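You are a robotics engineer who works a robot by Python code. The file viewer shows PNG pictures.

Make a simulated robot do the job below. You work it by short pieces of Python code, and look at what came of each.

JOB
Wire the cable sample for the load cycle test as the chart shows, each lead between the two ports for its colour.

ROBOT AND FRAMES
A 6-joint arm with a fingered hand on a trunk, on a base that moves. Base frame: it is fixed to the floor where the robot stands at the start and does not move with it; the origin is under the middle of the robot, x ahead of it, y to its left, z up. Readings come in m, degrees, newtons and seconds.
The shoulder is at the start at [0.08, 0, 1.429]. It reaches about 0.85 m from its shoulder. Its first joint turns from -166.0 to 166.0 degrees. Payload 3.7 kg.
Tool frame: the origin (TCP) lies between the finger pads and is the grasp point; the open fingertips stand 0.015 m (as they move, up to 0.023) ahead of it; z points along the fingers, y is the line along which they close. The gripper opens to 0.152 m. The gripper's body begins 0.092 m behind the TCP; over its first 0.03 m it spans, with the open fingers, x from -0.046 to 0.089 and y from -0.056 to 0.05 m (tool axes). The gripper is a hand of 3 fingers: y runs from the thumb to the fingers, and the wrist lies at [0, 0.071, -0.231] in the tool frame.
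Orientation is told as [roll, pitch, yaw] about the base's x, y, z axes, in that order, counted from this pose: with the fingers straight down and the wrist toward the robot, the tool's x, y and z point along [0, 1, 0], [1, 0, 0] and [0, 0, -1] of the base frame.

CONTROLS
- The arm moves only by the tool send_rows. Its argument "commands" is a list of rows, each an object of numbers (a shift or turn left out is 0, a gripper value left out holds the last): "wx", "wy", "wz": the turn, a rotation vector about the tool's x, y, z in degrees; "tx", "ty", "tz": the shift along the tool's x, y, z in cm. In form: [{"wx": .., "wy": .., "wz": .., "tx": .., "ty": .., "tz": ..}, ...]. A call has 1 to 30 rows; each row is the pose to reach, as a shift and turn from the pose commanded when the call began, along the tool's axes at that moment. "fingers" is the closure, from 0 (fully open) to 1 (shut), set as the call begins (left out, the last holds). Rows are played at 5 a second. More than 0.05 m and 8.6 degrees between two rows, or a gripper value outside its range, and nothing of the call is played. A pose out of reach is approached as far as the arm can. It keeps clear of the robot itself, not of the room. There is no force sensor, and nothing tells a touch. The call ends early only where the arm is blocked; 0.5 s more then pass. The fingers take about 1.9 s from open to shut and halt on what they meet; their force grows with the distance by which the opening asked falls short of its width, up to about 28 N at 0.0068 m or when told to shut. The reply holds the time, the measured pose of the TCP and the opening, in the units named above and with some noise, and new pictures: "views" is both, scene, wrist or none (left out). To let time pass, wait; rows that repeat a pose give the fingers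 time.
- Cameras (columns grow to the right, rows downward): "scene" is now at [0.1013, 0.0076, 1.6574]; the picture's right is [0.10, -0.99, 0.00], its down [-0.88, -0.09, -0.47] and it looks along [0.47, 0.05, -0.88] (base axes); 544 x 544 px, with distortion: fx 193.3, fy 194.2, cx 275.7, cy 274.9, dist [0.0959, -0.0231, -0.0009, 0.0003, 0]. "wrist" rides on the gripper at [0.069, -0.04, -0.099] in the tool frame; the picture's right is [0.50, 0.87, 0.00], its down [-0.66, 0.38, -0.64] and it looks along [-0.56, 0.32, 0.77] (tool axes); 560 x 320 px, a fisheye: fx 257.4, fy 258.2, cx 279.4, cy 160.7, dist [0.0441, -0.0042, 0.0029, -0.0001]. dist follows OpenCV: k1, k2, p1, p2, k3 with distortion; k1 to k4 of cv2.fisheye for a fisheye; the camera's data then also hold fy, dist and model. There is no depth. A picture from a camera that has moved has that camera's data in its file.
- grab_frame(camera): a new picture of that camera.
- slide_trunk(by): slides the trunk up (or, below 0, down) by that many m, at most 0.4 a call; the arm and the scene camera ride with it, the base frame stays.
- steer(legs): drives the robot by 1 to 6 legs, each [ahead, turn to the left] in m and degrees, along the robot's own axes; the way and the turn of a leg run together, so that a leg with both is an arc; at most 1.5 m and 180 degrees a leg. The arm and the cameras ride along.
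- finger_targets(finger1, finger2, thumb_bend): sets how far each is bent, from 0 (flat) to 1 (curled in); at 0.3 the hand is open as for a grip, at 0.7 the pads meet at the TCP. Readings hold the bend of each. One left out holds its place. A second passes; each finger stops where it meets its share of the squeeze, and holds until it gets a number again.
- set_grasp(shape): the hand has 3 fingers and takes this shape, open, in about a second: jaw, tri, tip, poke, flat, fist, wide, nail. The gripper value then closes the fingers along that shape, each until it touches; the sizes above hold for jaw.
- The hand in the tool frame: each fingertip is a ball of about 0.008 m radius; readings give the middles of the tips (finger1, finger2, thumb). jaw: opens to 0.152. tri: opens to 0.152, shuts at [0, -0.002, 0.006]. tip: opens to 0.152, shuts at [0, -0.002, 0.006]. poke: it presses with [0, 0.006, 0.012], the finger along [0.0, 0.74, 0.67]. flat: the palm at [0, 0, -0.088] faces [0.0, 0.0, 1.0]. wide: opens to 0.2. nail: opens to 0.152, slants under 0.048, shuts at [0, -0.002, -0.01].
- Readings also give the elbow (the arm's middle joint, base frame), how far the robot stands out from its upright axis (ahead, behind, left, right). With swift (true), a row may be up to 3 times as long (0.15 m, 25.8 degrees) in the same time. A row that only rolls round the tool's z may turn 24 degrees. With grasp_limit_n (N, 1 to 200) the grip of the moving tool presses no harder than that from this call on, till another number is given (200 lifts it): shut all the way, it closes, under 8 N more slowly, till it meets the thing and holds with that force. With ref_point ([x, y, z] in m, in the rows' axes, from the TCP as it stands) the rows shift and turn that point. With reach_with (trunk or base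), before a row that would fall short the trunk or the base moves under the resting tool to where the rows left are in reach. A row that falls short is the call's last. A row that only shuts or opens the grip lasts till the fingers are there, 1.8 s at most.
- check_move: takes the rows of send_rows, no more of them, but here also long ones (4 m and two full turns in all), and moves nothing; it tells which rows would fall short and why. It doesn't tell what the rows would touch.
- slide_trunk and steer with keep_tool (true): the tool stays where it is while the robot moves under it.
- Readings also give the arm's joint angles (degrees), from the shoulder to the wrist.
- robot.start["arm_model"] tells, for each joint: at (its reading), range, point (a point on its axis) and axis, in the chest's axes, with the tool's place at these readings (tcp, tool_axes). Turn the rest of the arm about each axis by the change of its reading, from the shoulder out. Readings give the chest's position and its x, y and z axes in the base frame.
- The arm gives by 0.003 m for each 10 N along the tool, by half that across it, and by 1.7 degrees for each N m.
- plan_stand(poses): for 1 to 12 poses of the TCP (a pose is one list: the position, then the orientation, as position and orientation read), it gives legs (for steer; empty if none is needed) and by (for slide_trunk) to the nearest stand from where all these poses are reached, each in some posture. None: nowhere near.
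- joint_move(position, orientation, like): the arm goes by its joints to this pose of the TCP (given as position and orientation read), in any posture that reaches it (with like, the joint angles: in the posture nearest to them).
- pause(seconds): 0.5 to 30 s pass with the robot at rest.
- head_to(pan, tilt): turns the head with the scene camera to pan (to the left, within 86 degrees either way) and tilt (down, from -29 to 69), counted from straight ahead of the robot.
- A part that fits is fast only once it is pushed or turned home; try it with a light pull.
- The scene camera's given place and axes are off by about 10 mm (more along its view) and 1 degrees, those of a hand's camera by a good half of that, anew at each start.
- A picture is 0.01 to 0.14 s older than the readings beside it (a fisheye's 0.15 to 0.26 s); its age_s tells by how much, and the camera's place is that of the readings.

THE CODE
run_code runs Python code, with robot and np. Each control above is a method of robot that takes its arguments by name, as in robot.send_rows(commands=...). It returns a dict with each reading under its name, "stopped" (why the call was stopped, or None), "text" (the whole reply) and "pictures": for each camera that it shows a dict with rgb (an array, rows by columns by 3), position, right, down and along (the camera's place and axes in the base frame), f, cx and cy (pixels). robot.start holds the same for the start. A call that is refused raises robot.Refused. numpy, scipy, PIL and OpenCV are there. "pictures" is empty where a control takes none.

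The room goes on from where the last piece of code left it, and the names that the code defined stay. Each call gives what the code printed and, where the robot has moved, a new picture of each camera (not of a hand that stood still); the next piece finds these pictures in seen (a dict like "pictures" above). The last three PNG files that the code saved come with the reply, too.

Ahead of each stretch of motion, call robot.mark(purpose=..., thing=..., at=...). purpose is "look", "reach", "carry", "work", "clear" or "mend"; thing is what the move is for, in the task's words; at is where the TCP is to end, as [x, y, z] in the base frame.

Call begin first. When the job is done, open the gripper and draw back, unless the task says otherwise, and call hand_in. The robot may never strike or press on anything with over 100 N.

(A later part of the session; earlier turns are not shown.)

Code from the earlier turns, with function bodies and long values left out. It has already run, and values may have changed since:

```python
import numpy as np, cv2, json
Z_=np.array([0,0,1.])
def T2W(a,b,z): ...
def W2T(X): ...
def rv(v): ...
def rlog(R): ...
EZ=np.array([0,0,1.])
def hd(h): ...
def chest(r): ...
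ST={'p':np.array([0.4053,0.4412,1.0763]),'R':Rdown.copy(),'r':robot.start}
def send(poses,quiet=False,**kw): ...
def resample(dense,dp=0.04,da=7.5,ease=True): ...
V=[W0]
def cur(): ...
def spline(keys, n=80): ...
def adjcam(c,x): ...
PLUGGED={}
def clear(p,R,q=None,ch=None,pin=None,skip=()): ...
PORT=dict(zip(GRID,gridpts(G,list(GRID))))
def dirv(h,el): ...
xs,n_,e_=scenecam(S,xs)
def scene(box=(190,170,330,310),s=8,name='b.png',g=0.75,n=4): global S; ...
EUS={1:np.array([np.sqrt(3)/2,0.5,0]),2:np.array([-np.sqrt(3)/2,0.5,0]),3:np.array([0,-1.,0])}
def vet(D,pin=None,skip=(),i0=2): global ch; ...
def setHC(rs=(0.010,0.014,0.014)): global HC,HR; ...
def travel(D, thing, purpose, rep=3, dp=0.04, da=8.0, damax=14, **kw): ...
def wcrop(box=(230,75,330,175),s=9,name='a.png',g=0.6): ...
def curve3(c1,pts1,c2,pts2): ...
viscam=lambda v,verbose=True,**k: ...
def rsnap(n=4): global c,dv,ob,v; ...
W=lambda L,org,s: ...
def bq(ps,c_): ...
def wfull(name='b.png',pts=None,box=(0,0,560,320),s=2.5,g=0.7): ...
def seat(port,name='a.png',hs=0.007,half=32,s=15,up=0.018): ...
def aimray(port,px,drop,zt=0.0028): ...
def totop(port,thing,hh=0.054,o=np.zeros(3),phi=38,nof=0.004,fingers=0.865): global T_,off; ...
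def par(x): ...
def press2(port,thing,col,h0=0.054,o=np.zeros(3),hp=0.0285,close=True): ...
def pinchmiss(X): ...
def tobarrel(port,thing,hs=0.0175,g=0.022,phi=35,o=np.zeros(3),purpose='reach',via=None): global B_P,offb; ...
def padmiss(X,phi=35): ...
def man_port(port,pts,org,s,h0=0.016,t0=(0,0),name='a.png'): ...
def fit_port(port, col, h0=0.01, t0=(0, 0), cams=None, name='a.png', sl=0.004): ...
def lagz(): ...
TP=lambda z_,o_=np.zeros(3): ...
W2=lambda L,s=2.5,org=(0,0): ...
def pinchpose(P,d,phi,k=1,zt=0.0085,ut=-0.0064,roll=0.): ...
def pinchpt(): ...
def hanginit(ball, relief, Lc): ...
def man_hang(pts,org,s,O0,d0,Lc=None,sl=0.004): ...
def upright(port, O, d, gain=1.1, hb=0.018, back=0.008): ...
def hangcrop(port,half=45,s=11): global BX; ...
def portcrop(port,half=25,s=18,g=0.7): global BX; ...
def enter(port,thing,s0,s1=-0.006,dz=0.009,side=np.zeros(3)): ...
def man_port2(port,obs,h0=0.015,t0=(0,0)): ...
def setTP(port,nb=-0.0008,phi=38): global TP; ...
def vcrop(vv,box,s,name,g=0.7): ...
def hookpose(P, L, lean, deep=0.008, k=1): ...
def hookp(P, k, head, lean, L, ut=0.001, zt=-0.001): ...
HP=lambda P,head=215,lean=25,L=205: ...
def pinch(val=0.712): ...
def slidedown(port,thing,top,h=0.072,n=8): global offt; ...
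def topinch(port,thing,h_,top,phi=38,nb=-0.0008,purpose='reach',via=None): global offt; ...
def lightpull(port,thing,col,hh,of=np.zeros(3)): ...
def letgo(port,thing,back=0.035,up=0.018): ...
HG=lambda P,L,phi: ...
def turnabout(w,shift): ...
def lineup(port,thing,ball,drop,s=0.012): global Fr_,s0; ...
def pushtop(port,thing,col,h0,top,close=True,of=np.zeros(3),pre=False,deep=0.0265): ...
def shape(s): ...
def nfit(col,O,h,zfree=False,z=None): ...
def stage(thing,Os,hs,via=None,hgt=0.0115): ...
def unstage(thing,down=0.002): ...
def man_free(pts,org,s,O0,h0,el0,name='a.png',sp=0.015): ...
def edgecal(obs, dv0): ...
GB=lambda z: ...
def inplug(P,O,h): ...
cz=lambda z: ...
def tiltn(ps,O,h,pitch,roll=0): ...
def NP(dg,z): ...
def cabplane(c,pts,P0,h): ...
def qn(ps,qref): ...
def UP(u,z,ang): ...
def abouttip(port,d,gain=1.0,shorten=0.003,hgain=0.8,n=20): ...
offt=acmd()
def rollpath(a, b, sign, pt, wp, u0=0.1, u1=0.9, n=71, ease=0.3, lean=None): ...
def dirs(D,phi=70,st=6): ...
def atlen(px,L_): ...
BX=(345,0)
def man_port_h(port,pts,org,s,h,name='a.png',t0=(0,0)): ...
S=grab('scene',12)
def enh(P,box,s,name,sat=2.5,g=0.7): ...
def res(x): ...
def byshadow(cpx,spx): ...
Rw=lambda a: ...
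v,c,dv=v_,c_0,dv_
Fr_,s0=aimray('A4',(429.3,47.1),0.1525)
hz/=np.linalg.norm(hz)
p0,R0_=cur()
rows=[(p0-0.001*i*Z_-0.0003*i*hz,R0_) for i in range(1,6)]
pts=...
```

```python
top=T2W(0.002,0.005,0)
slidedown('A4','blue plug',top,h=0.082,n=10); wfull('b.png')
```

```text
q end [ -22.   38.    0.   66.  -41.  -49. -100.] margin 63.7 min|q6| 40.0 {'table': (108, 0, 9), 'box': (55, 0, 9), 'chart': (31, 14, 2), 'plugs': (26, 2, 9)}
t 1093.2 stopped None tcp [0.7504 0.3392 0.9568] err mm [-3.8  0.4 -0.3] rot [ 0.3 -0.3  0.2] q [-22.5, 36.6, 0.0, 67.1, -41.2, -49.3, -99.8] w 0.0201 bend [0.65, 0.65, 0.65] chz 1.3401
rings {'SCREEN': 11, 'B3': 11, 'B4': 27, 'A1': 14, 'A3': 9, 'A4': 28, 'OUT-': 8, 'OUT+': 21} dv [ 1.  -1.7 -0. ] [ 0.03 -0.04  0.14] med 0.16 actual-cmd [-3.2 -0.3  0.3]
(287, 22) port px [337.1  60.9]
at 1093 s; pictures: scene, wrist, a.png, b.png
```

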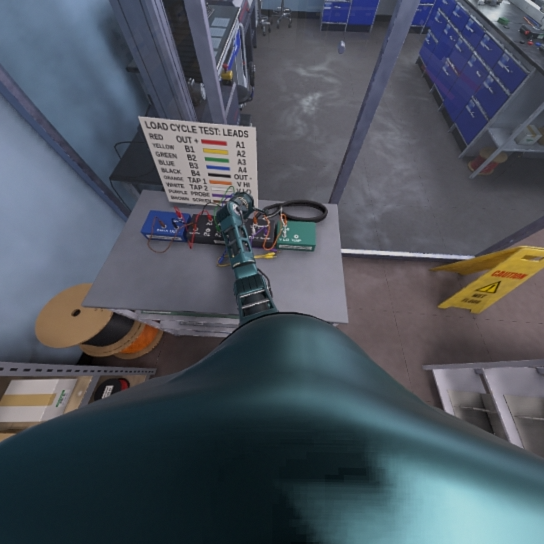

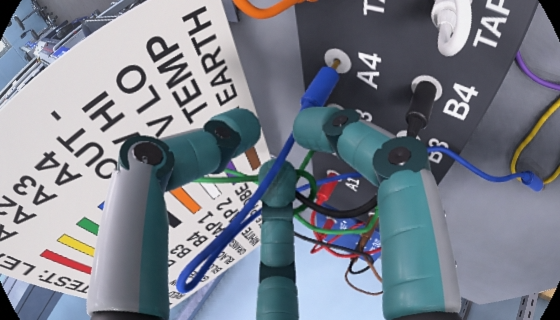

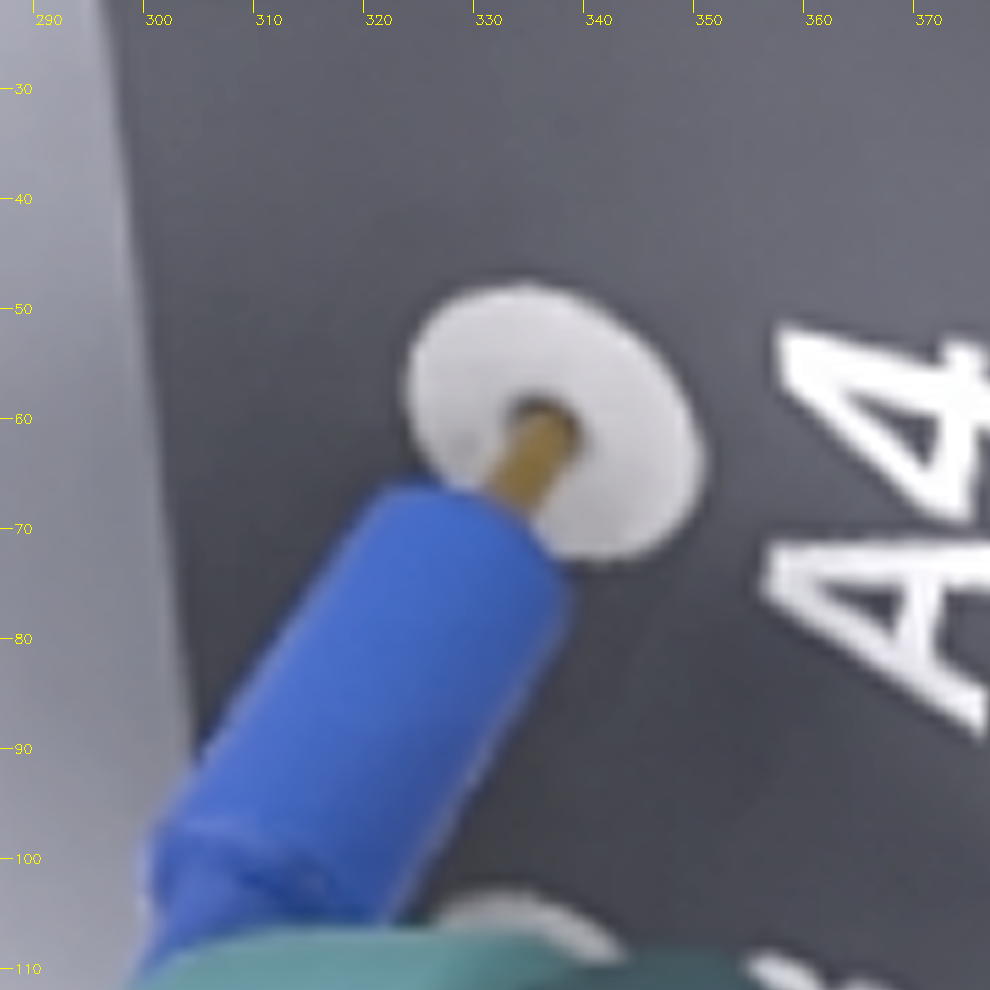

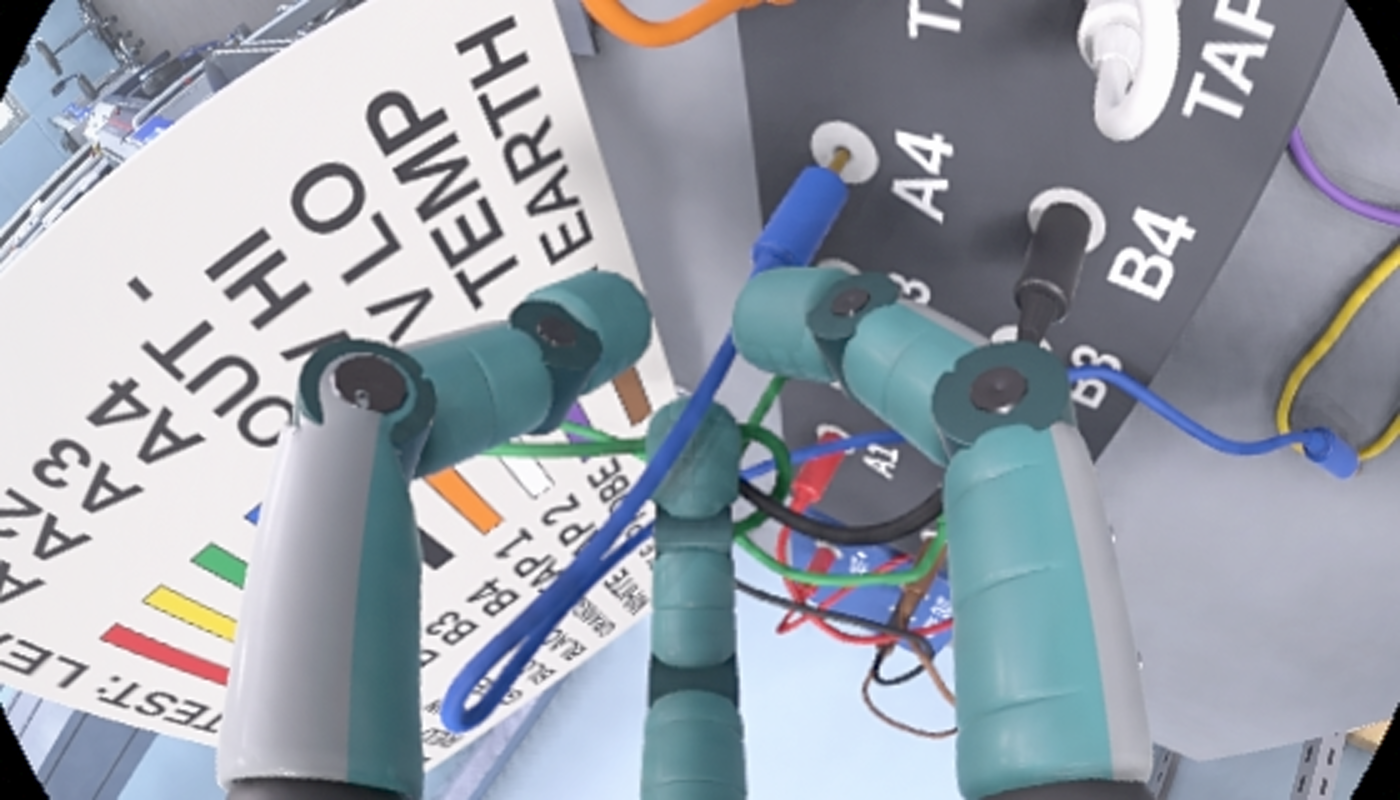

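```python
pts={'side':[(355,520),(270,650),(180,785),(545,665),(480,780),(400,905)],'front':[(400,485),(450,487),(530,530),(572,595)],'back':[(145,860),(165,825),(230,820),(310,850),(365,905)],'pin':[(482,485),(510,440),(535,510),(560,465)]}
O,d=man_port('A4',pts,BX,11,h0=0.0146); print(W2T(O-0.0413*d-PORT['A4']))
```

```text
manfit [15.7 -3.9  1.5 -0.5 -0.3] sd [0.7 0.4 0.7 0.3 0.2] rms 0.56
[-0.0041  0.001   0.0568]
at 1093 s; pictures: a.png
```

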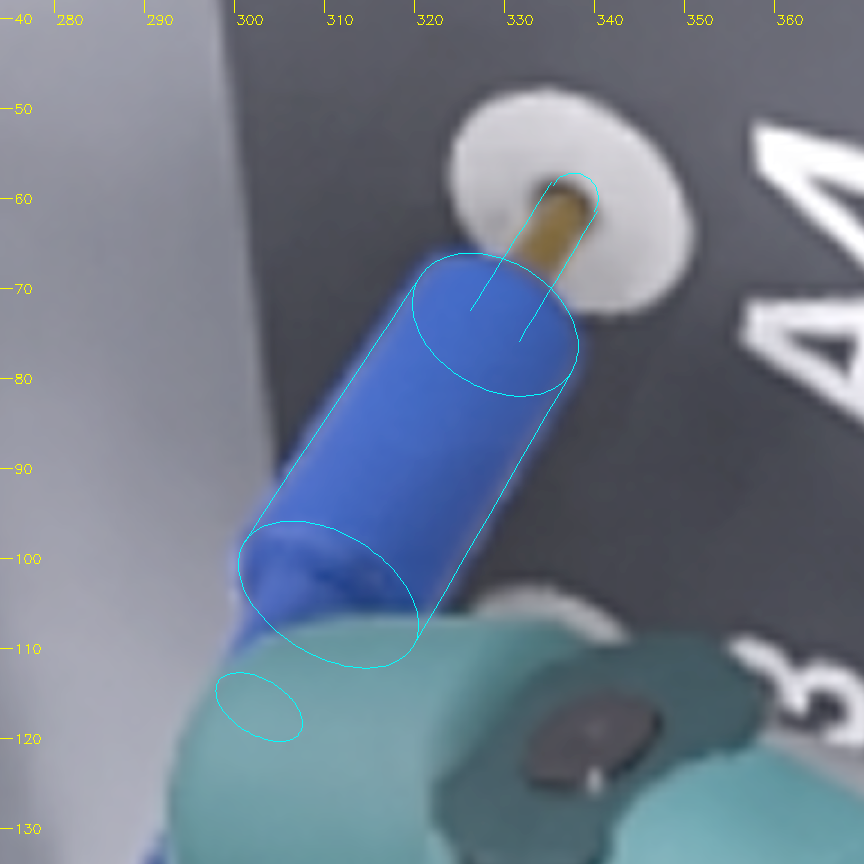

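```python
top=T2W(-0.0025,0.0025,0); h_=0.0555
topinch('A4','blue plug',h_,top); wfull('b.png')
```

```text
q end [-22.  36.   0.  58. -47. -43. -91.] margin 55.7 min|q6| 43.0 {'table': (60, 0, 80), 'box': (7, 0, 80), 'chart': (37, 14, 0), 'plugs': (10, 2, 72)}
t 1094.6 stopped None tcp [0.7439 0.3384 0.9301] err mm [-4.3  2.3 -0.5] rot [ 0.3 -0.3  0.2] q [-22.6, 34.7, 0.0, 64.9, -43.7, -46.4, -96.0] w 0.0206 bend [0.65, 0.65, 0.65] chz 1.3401
rings {'SCREEN': 12, 'B1': 4, 'B4': 20, 'TAP2': 9, 'A1': 9, 'A2': 33, 'A4': 32, 'OUT-': 8, 'OUT+': 16} dv [-0.2 -0.4  1. ] [ 0.31 -0.08  0.28] med 0.14 actual-cmd [-4.   0.6  1.1]
offset error [-0.8  0.9 -0.9]
point from the pads (side,n,down) mm [ 1.3 -1.1 -0.8] px of pads [266.9 152.1] px of point [263.4 151.4]
at 1095 s; pictures: scene, wrist, a.png, b.png
```

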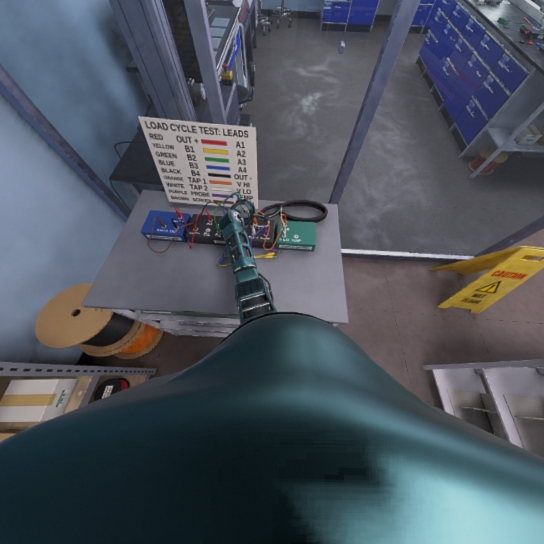

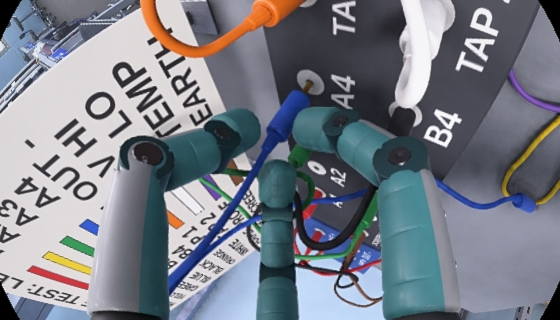

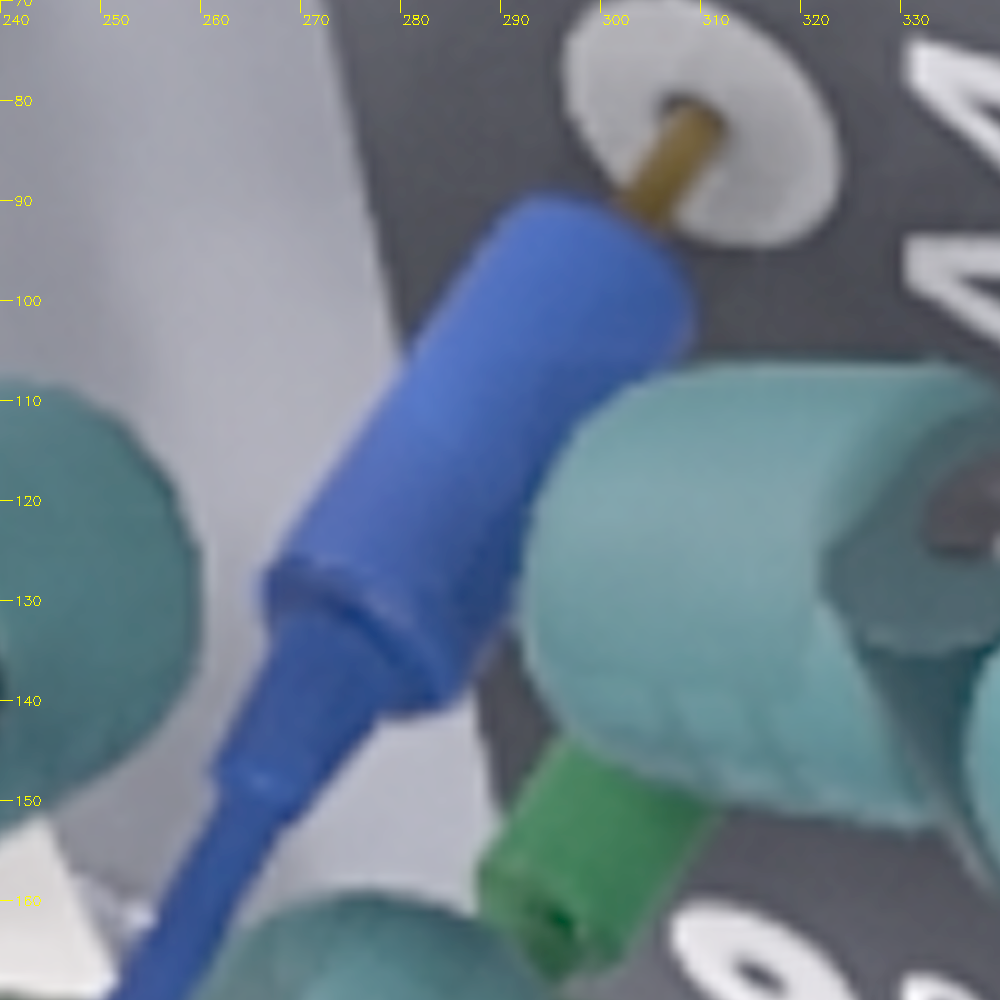

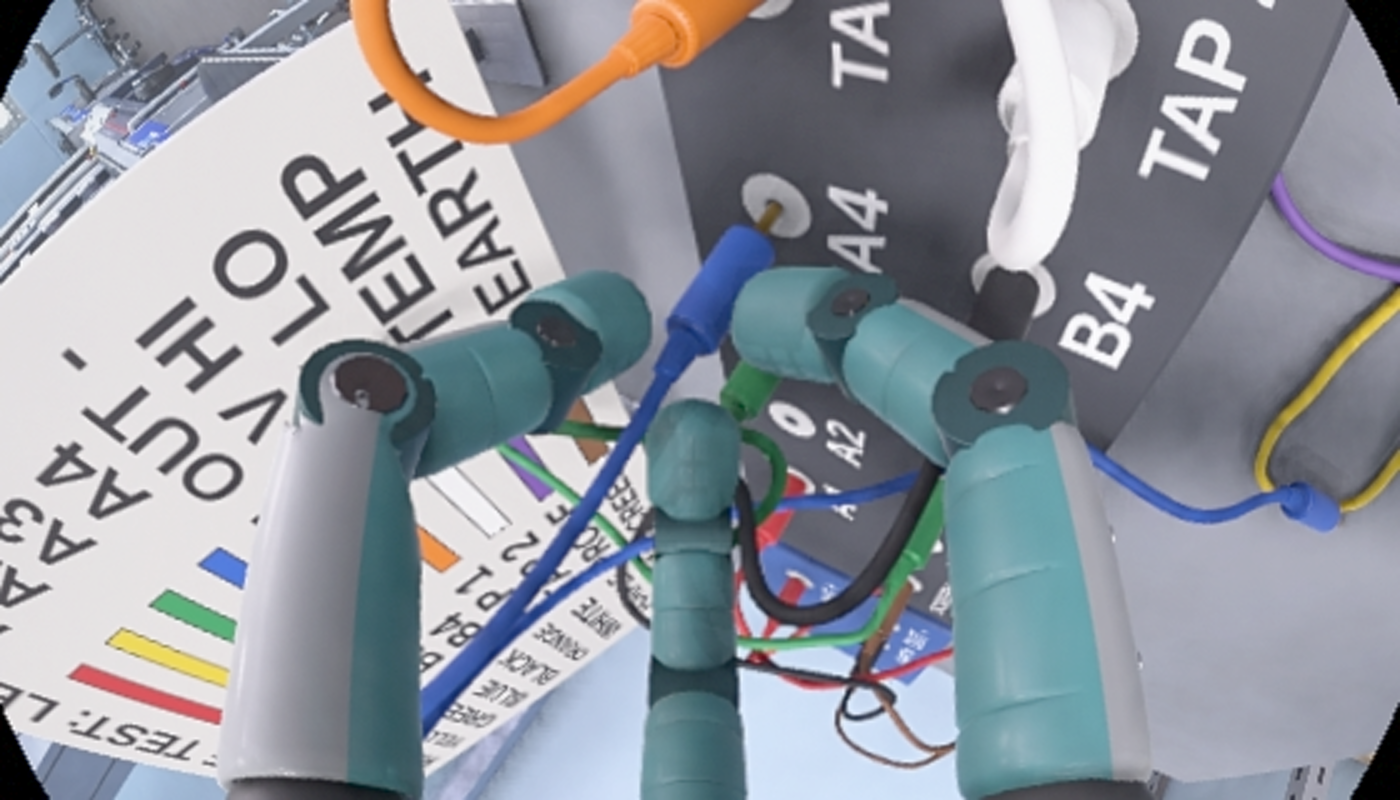

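```python
pts={'side':[(470,255),(390,385),(290,540),(505,620),(465,685)],'front':[(520,198),(570,197),(630,222),(680,275),(695,320)],'back':[(258,585),(290,555),(350,570),(420,630),(450,695),(400,717)],'pin':[(620,195),(660,135),(675,225),(710,165)],'rel':[(213,775),(295,822)]}
O,d=man_port('A4',pts,(240,70),10,h0=0.0146); print(W2T(O-0.0413*d-PORT['A4'])); pinchmiss(O-0.0413*d)
```

```text
manfit [15.1 -2.3  3.2 -0.8 -0.4] sd [0.4 0.5 0.8 0.3 0.2] rms 0.51
[-0.0028  0.0024  0.0563]
point from the pads (side,n,down) mm [ 1.2 -0.8 -1.6] px of pads [266.9 152.1] px of point [263.  152.6]
at 1095 s; pictures: a.png
```

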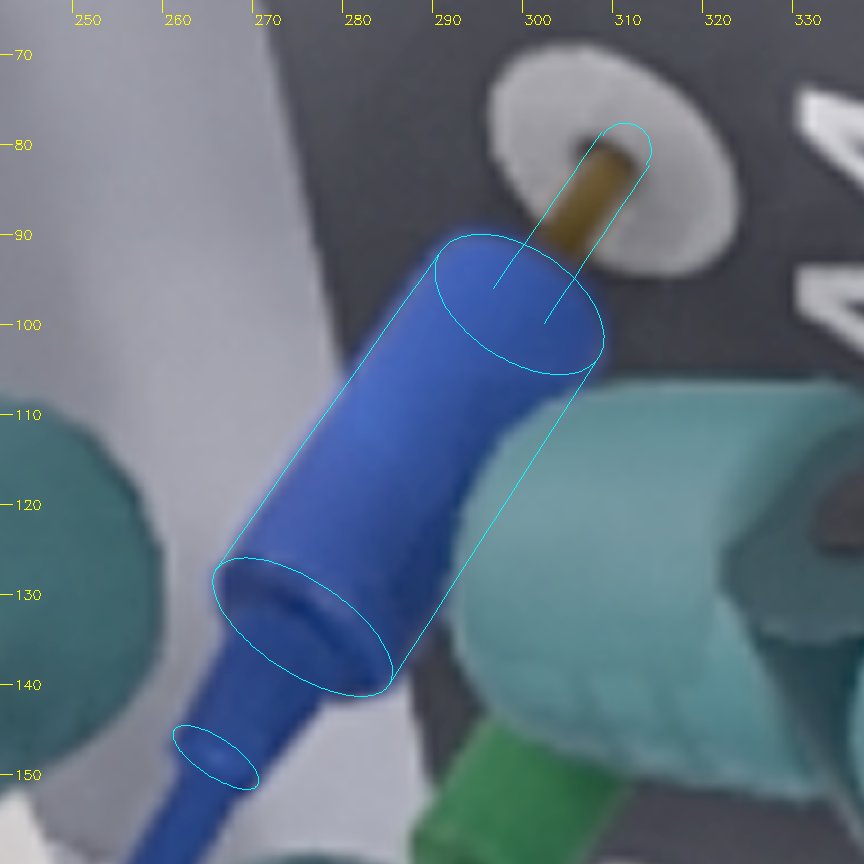

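```python
top=T2W(-0.0027,0.0022,0); h_=0.0568; offt[2]=0.0025; setTP('A4',-0.0008,38)
print(pushtop('A4','blue plug','blue',h_,top,pre=True)); print(PLUGGED)
```

```text
t 1096.6 stopped None tcp [0.7436 0.336  0.9314] err mm [-5.2  1.2 -0. ] rot [ 0.3 -0.3  0.2] q [-22.5, 34.8, 0.0, 64.8, -43.6, -46.3, -96.1] w 0.0095 bend [0.65, 0.69, 0.69] chz 1.34
tips r,z [(0.0185, 0.0061), (0.0107, 0.0067), (0.009, 0.0063)]
tips [[16.1, 9.1, 6.1], [-9.7, 4.6, 6.7], [-0.2, -9.0, 6.3]] gap 16.6
t 1099.1 stopped None tcp [0.7483 0.3335 0.9164] err mm [-2.5  1.3  5.8] rot [ 0.6 -0.7  0.4] q [-21.9, 35.5, 0.0, 60.2, -46.1, -42.9, -92.3] w 0.0097 bend [0.65, 0.68, 0.7] chz 1.3397
tips [[16.1, 9.1, 6.1], [-8.8, 4.8, 8.5], [-0.3, -9.7, 9.0]] gap 16.8
lag 5.8
t 1100.9 stopped None tcp [0.7492 0.334  0.9102] err mm [-0.5  2.3  9.1] rot [ 0.9 -1.2  0.5] q [-21.9, 35.4, 0.0, 58.8, -47.5, -41.4, -90.1] w 0.0097 bend [0.65, 0.69, 0.69] chz 1.3398
tips [[16.1, 9.1, 6.1], [-9.2, 5.0, 7.5], [0.1, -10.7, 6.2]] gap 18.3
lag 9.1
rings {'B1': 7, 'B4': 3, 'TAP2': 18, 'A1': 18, 'A2': 27, 'A3': 15, 'A4': 15, 'TAP1': 12, 'OUT+': 11} dv [ 0.3 -2.1 -0.2] [ 0.29 -0.16  0.23] med 0.17 actual-cmd [-0.5  1.5 11.4]
tip centres rel port [[-18.4, -10.0, 23.1], [-5.0, 6.7, 37.2], [2.2, -10.1, 38.0]] pair mid [-1.4 -1.7 37.6]
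t 1102.3 stopped None tcp [0.7476 0.3348 0.9135] err mm [-3.9  2.1 -1.6] rot [0.3 0.  0.3] q [-22.0, 35.5, 0.0, 60.0, -45.7, -43.3, -92.7] w 0.0103 bend [0.65, 0.68, 0.69] chz 1.3399
tips [[16.1, 9.1, 6.1], [-9.1, 4.0, 7.9], [-0.1, -10.3, 7.6]] gap 16.9
rings {'SCREEN': 7, 'B1': 7, 'B4': 4, 'TAP2': 18, 'A1': 15, 'A2': 25, 'A3': 14, 'A4': 16, 'TAP1': 12, 'OUT+': 13} dv [ 1.1 -1.6  0.1] [ 0.23 -0.13  0.21] med 0.15 actual-cmd [-2.7  0.6 -0.8]
tip centres rel port [[-19.2, -10.1, 25.1], [-4.6, 6.1, 38.7], [2.3, -9.3, 38.5]] pair mid [-1.1 -1.6 38.6]
rose by 0.2
True
{'OUT+': 'red', 'A1': 'red', 'SCREEN': 'brown', 'OUT-': 'black', 'EARTH': 'brown', 'A3': 'green', 'B2': 'green', 'B4': 'black', 'VLO': 'white', 'TAP1': 'orange', 'VHI': 'orange', 'TAP2': 'white', 'PROBE': 'purple', 'A4': 'blue'}
at 1102 s; pictures: scene, wrist, b.png, a.png
```

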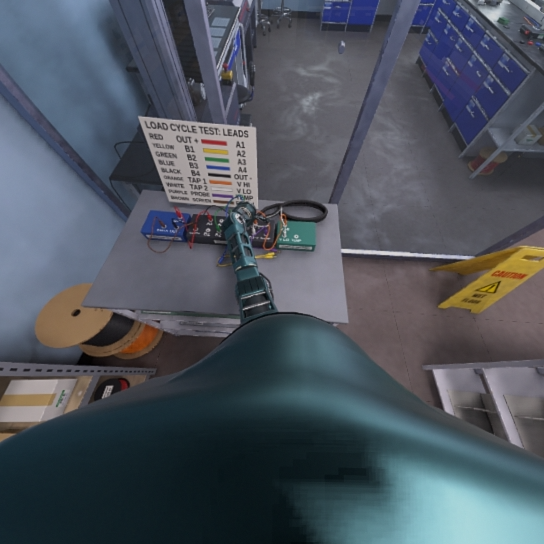

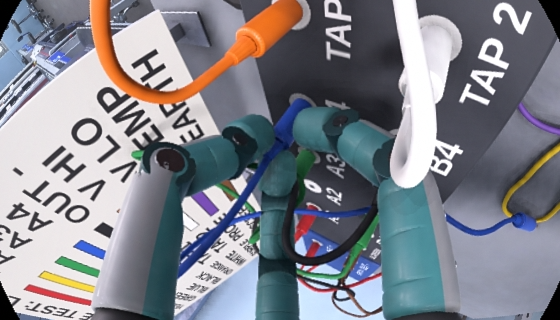

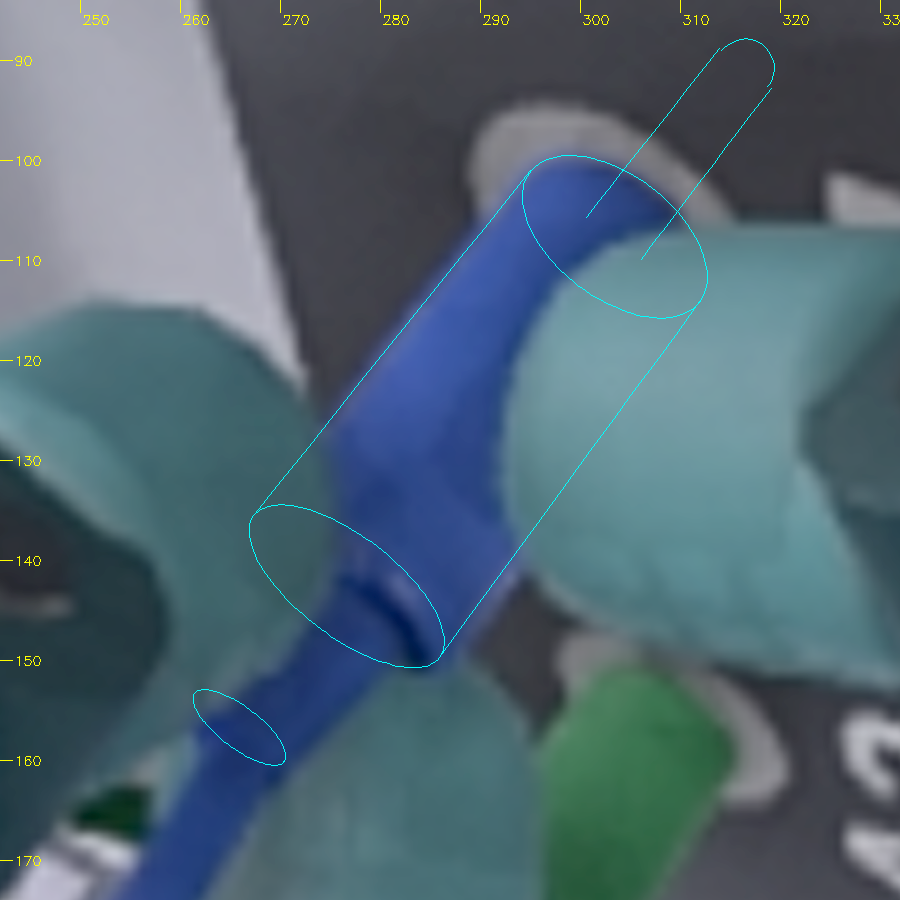

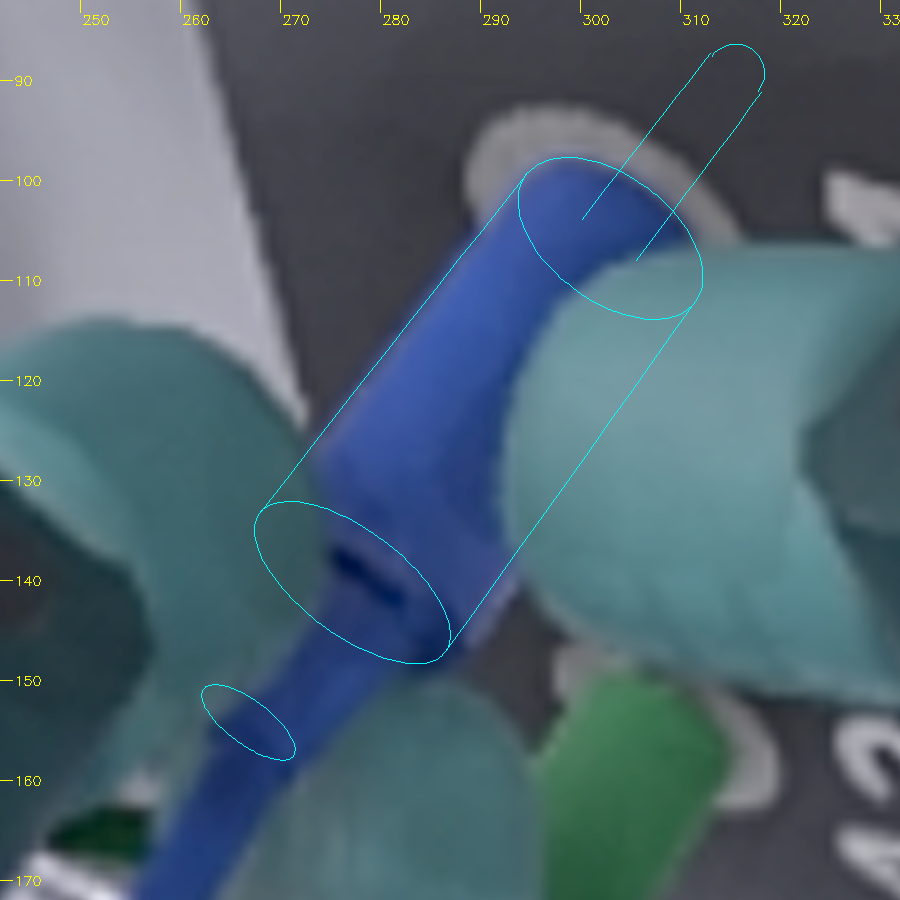

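```python
p0,R0_=cur(); a0=(p0-0.003*Z_,R0_); setHC((0.018,0.018,0.018)); ch=chest(ST['r'])
hv=pinchpose(T2W(0.60,0.40,0.925),dirv(172,-35),70,zt=0.0088); print(bq(hv,ch))
keys=[a0,(p0+0.010*hd(206)+0.02*Z_,R0_),(p0+0.04*hd(206)+0.085*Z_,R0_),(p0+T2W(-0.10,-0.015,0.115),rv(0.3*rlog(hv[1]@R0_.T))@R0_),(hv[0]+T2W(0.005,-0.02,0.05),rv(0.85*rlog(hv[1]@R0_.T))@R0_),hv]
D=spline(keys,120); m_,c_=vet(D,skip=('A4',))
if m_>5:
    robot.mark(purpose='clear',thing='blue plug seated in A4',at=keys[3][0].tolist())
    send([a0],quiet=True); rs=resample(D,dp=0.018,da=5); n1=int(np.argmin([np.linalg.norm(r[0]-keys[3][0]) for r in rs])); print(len(rs),n1)
    send([a0,a0]+rs[:n1+1],fingers=0.865); rsnap(3); wfull('b.png'); scene(box=(190,190,290,290),s=10,name='a.png',n=6); Sc=adjcam(S,xs)
```

```text
(11, [61, -104, -80])
q end [ -41.   43.    0.   61.  -51. -104.  -80.] margin 9.1 min|q6| 43.0 {'table': (66, 0, 2), 'box': (13, 0, 2), 'chart': (40, 14, 2), 'plugs': (10, 4, 2)}
20 9
t 1106.0 stopped None tcp [0.6542 0.3154 1.027 ] err mm [-4.6  1.  -2.1] rot [ 0.4 -0.2  0.3] q [-26.8, 29.8, 0.0, 100.5, -40.0, -81.6, -112.6] w 0.0197 bend [0.65, 0.64, 0.65] chz 1.3405
rings {'SCREEN': 16, 'B3': 21, 'B4': 26, 'A2': 16, 'A3': 21, 'A4': 24} dv [ 3.  -1.1  0.2] [-0.01 -0.13  0.42] med 0.13 actual-cmd [-0.7 -1.1  0.3]
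at 1106 s; pictures: scene, wrist, b.png, a.png
```

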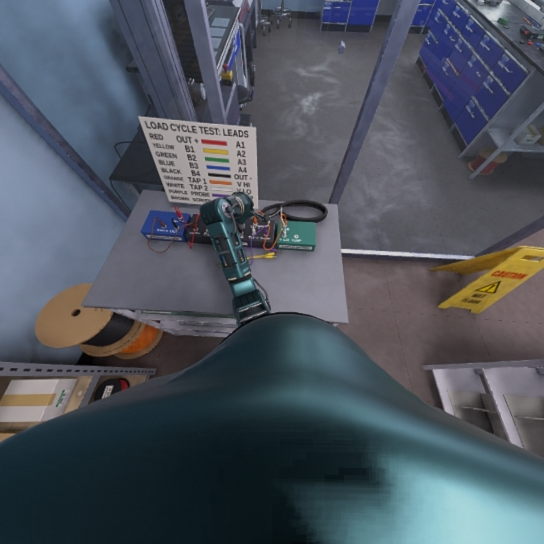

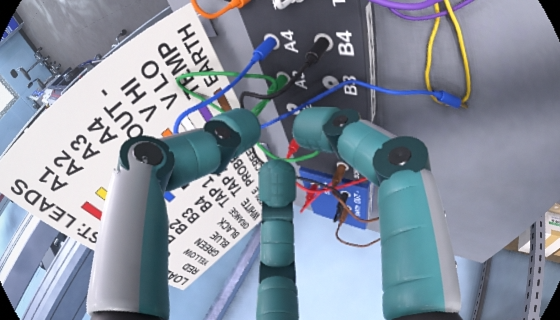

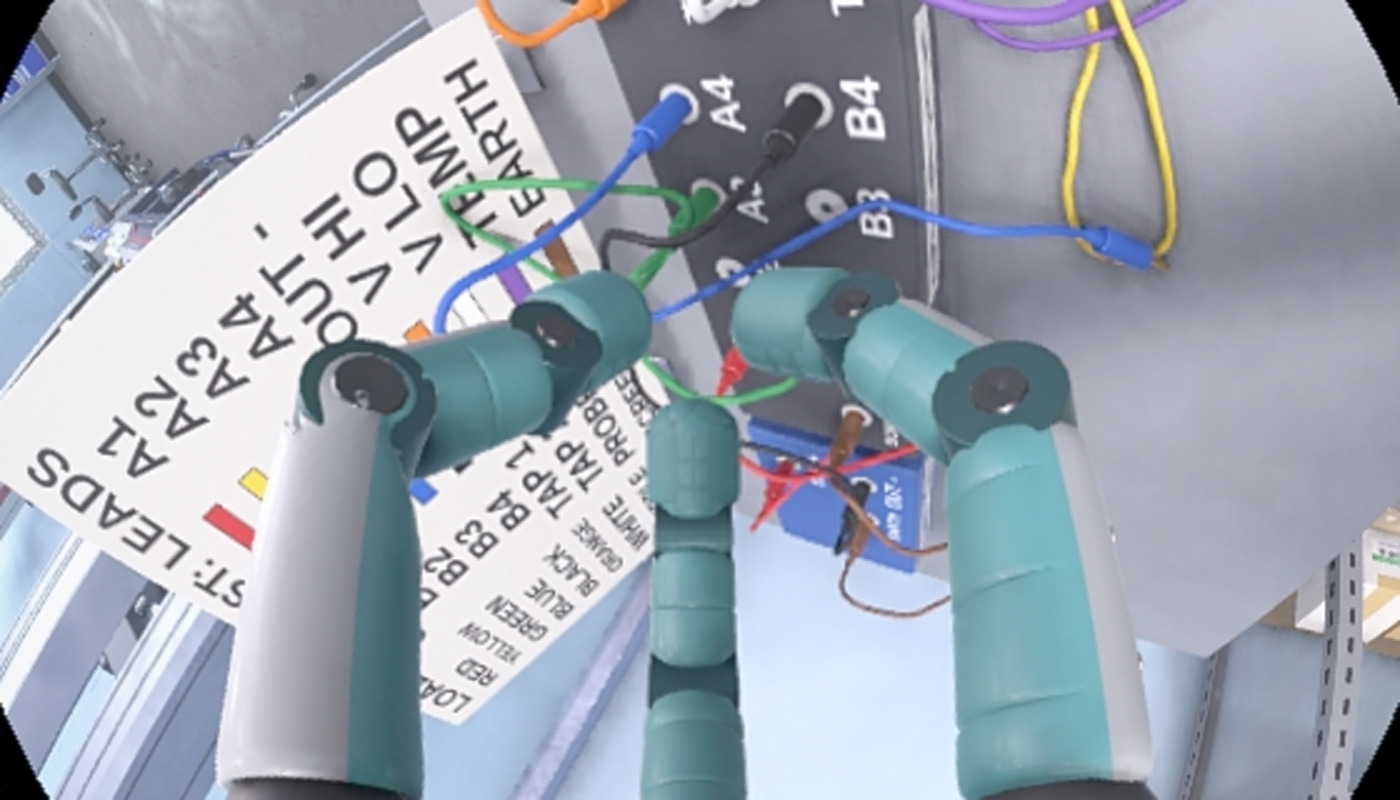

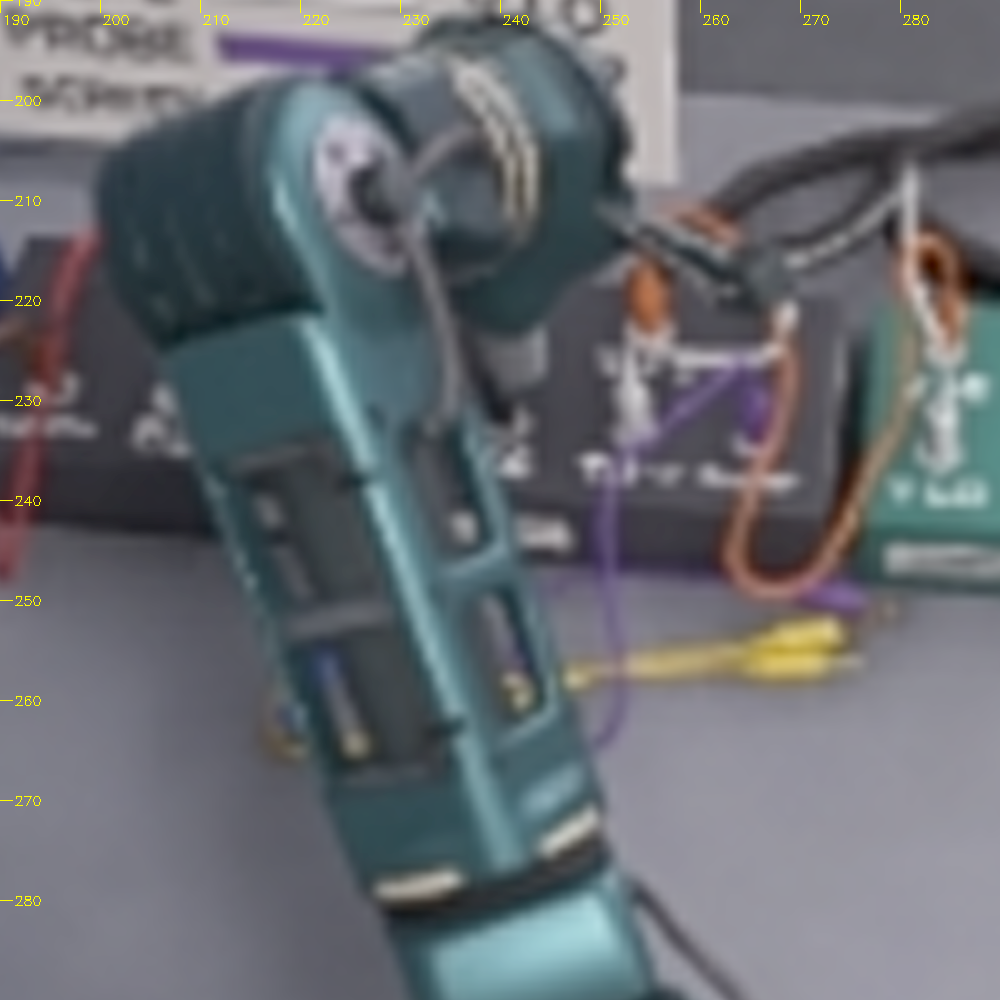

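```python
wcrop((320,60,480,130),8,'a.png',0.8); v_=v; vq=V[-2]; cq=viscam(vq)[0]; v=vq; wcrop((420,170,560,250),9,'b.png',0.8); v=v_
```

```text
rings {'SCREEN': 7, 'B1': 7, 'B4': 4, 'TAP2': 18, 'A1': 15, 'A2': 25, 'A3': 14, 'A4': 16, 'TAP1': 12, 'OUT+': 13} dv [ 1.1 -1.6  0.1] [ 0.23 -0.13  0.21] med 0.15 actual-cmd [-2.7  0.6 -0.8]
at 1106 s; pictures: a.png, b.png
```

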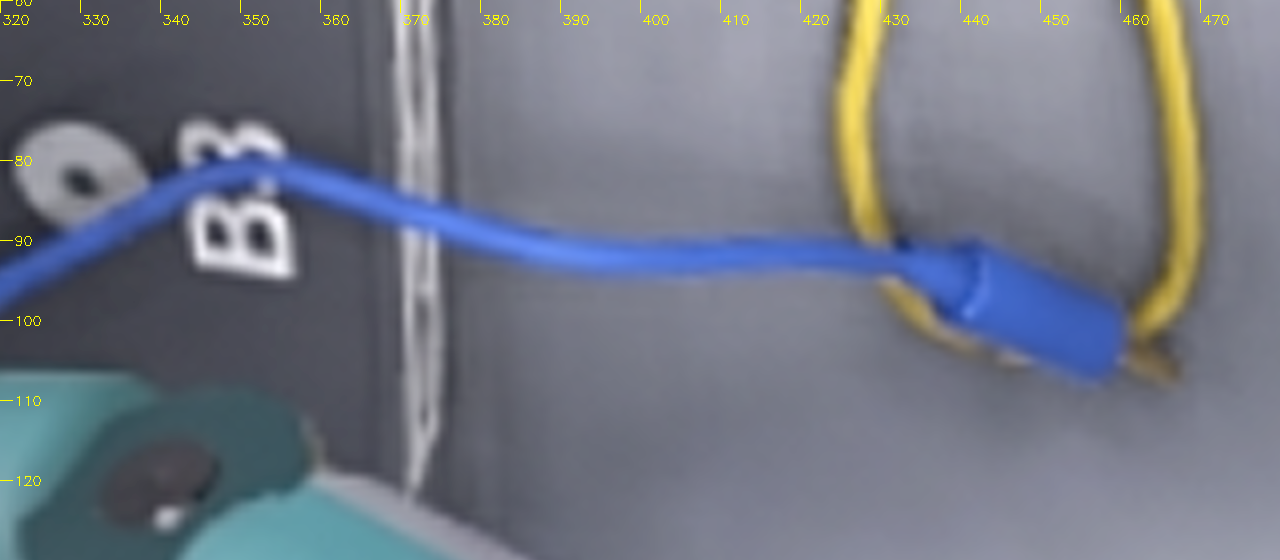

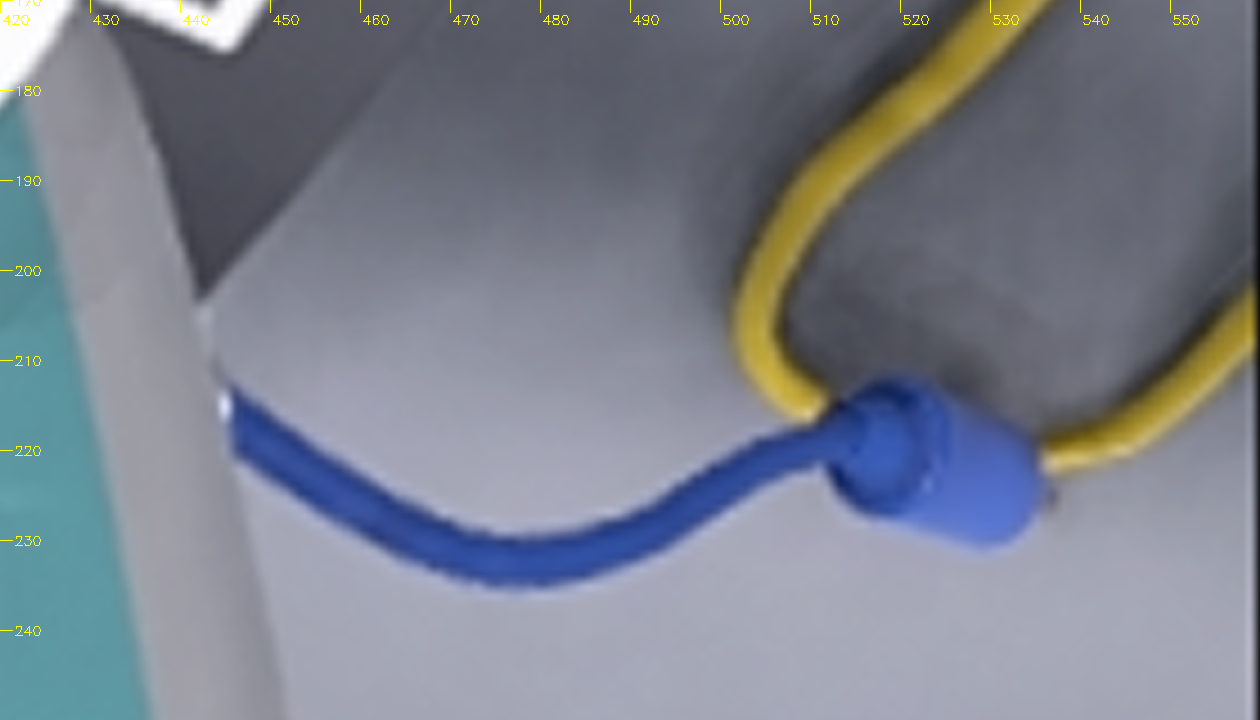

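```python
b_now=W([(1115,345),(975,280),(900,264),(800,255),(700,257),(620,260),(540,248),(450,222),(370,198),(265,170)],(320,60),8)
b_old=W([(1020,505),(885,450),(850,435),(780,447),(700,495),(620,545),(520,565),(430,542),(330,485),(240,422)],(420,170),9)
X=curve3(c,b_now,cq,b_old); print(X.round(4)); print(np.r_[0,np.cumsum(np.linalg.norm(np.diff(X[:,:3],axis=0),axis=1))].round(3)); c_prev=c; b_prev=b_now
```

```text
[[ 0.5536  0.4224  0.8258  0.3091]
 [ 0.5774  0.407   0.8379  0.1422]
 [ 0.5885  0.4037  0.842   0.1157]
 [ 0.6024  0.3955  0.855   0.6605]
 [ 0.6148  0.389   0.8677  0.2435]
 [ 0.6241  0.3854  0.8757  0.3462]
 [ 0.6337  0.3825  0.8797  0.4579]
 [ 0.645   0.3804  0.8802  0.355 ]
 [ 0.6551  0.378   0.8809  2.9153]
 [ 0.6641  0.3657  0.8943 15.505 ]]
[0.    0.031 0.043 0.064 0.083 0.095 0.106 0.118 0.128 0.148]
at 1106 s; pictures: none, as the robot has not moved
```

```python
Cw=np.array([T2W(*x[:3]) for x in X[2:8]]); Pg=T2W(0.613,0.390,0.866)
for h in (155,165,175):
    for phi in (65,75):
        print(h,phi,[(roll,bq(pinchpose(Pg,dirv(h,-43),phi,roll=roll),ch)) for roll in (-20,-10,0,10,20)])
print(W2T(pinchpose(Pg,dirv(160,-43),70,roll=15)[1][:,2]))
```

```text
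155 65 [(-20, (23, [68, -92, -66])), (-10, (18, [51, -97, -59])), (0, None), (10, None), (20, None)]
155 75 [(-20, (25, [69, -90, -57])), (-10, (18, [53, -97, -51])), (0, None), (10, None), (20, None)]
165 65 [(-20, (29, [73, -86, -76])), (-10, (22, [60, -93, -70])), (0, (19, [39, -96, -60])), (10, None), (20, None)]
165 75 [(-20, (32, [76, -83, -67])), (-10, (25, [64, -90, -62])), (0, (19, [44, -96, -53])), (10, None), (20, None)]
175 65 [(-20, (35, [77, -80, -87])), (-10, (28, [67, -87, -80])), (0, (23, [52, -92, -72])), (10, None), (20, None)]
175 75 [(-20, (40, [81, -75, -77])), (-10, (32, [72, -83, -71])), (0, (25, [58, -90, -65])), (10, (21, [31, -94, -52])), (20, None)]
[ 0.2635 -0.3547 -0.8971]
at 1106 s; pictures: none, as the robot has not moved
```

```python
def nvec(ps,phi): return ps[1]@(np.cos(np.radians(phi))*EUS[1]-np.sin(np.radians(phi))*EZ)
ps=pinchpose(Pg,dirv(159,-43),70,zt=0.0088,roll=-14); hv=(ps[0]+0.03*nvec(ps,70),ps[1]); print(W2T(hv[0]),bq(hv,ch),bq(ps,ch),clear(*ps))
D=spline([cur(),(hv[0]+T2W(0.01,-0.015,0.06),rv(0.75*rlog(hv[1]@cur()[1].T))@cur()[1]),hv]); m_,c_=vet(D)
if m_>5 and travel(D,'blue lead','reach',rep=2,dp=0.02,da=6): rsnap(4); wfull('b.png',Cw)
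```

```text
[0.5824 0.3912 0.8927] (16, [74, -99, -67]) (22, [64, -93, -62]) {'table': (26, 0), 'box': (20, 7), 'chart': (191, 8), 'plugs': (60, 8)}
q end [-42.  31.   0.  74. -49. -99. -67.] margin 15.0 min|q6| 82.0 {'table': (47, 0, 79), 'box': (45, 6, 79), 'chart': (139, 14, 2), 'plugs': (81, 8, 73)}
t 1108.7 stopped None tcp [0.5776 0.3915 0.8908] err mm [-4.8  0.3 -1.9] rot [ 0.1 -0.3  0.1] q [-42.0, 30.0, 0.0, 74.8, -49.7, -98.9, -66.3] w 0.0197 bend [0.65, 0.64, 0.65] chz 1.3405
rings {'SCREEN': 27, 'B2': 23, 'B4': 18, 'TAP2': 26, 'PROBE': 13, 'A1': 12, 'A2': 34, 'TAP1': 6, 'OUT-': 7, 'EARTH': 4, 'OUT+': 3} dv [ 0.3 -1.9  1. ] [0.13 0.04 0.24] med 0.16 actual-cmd [-4.8 -0.4  0.6]
at 1109 s; pictures: scene, wrist, b.png
```

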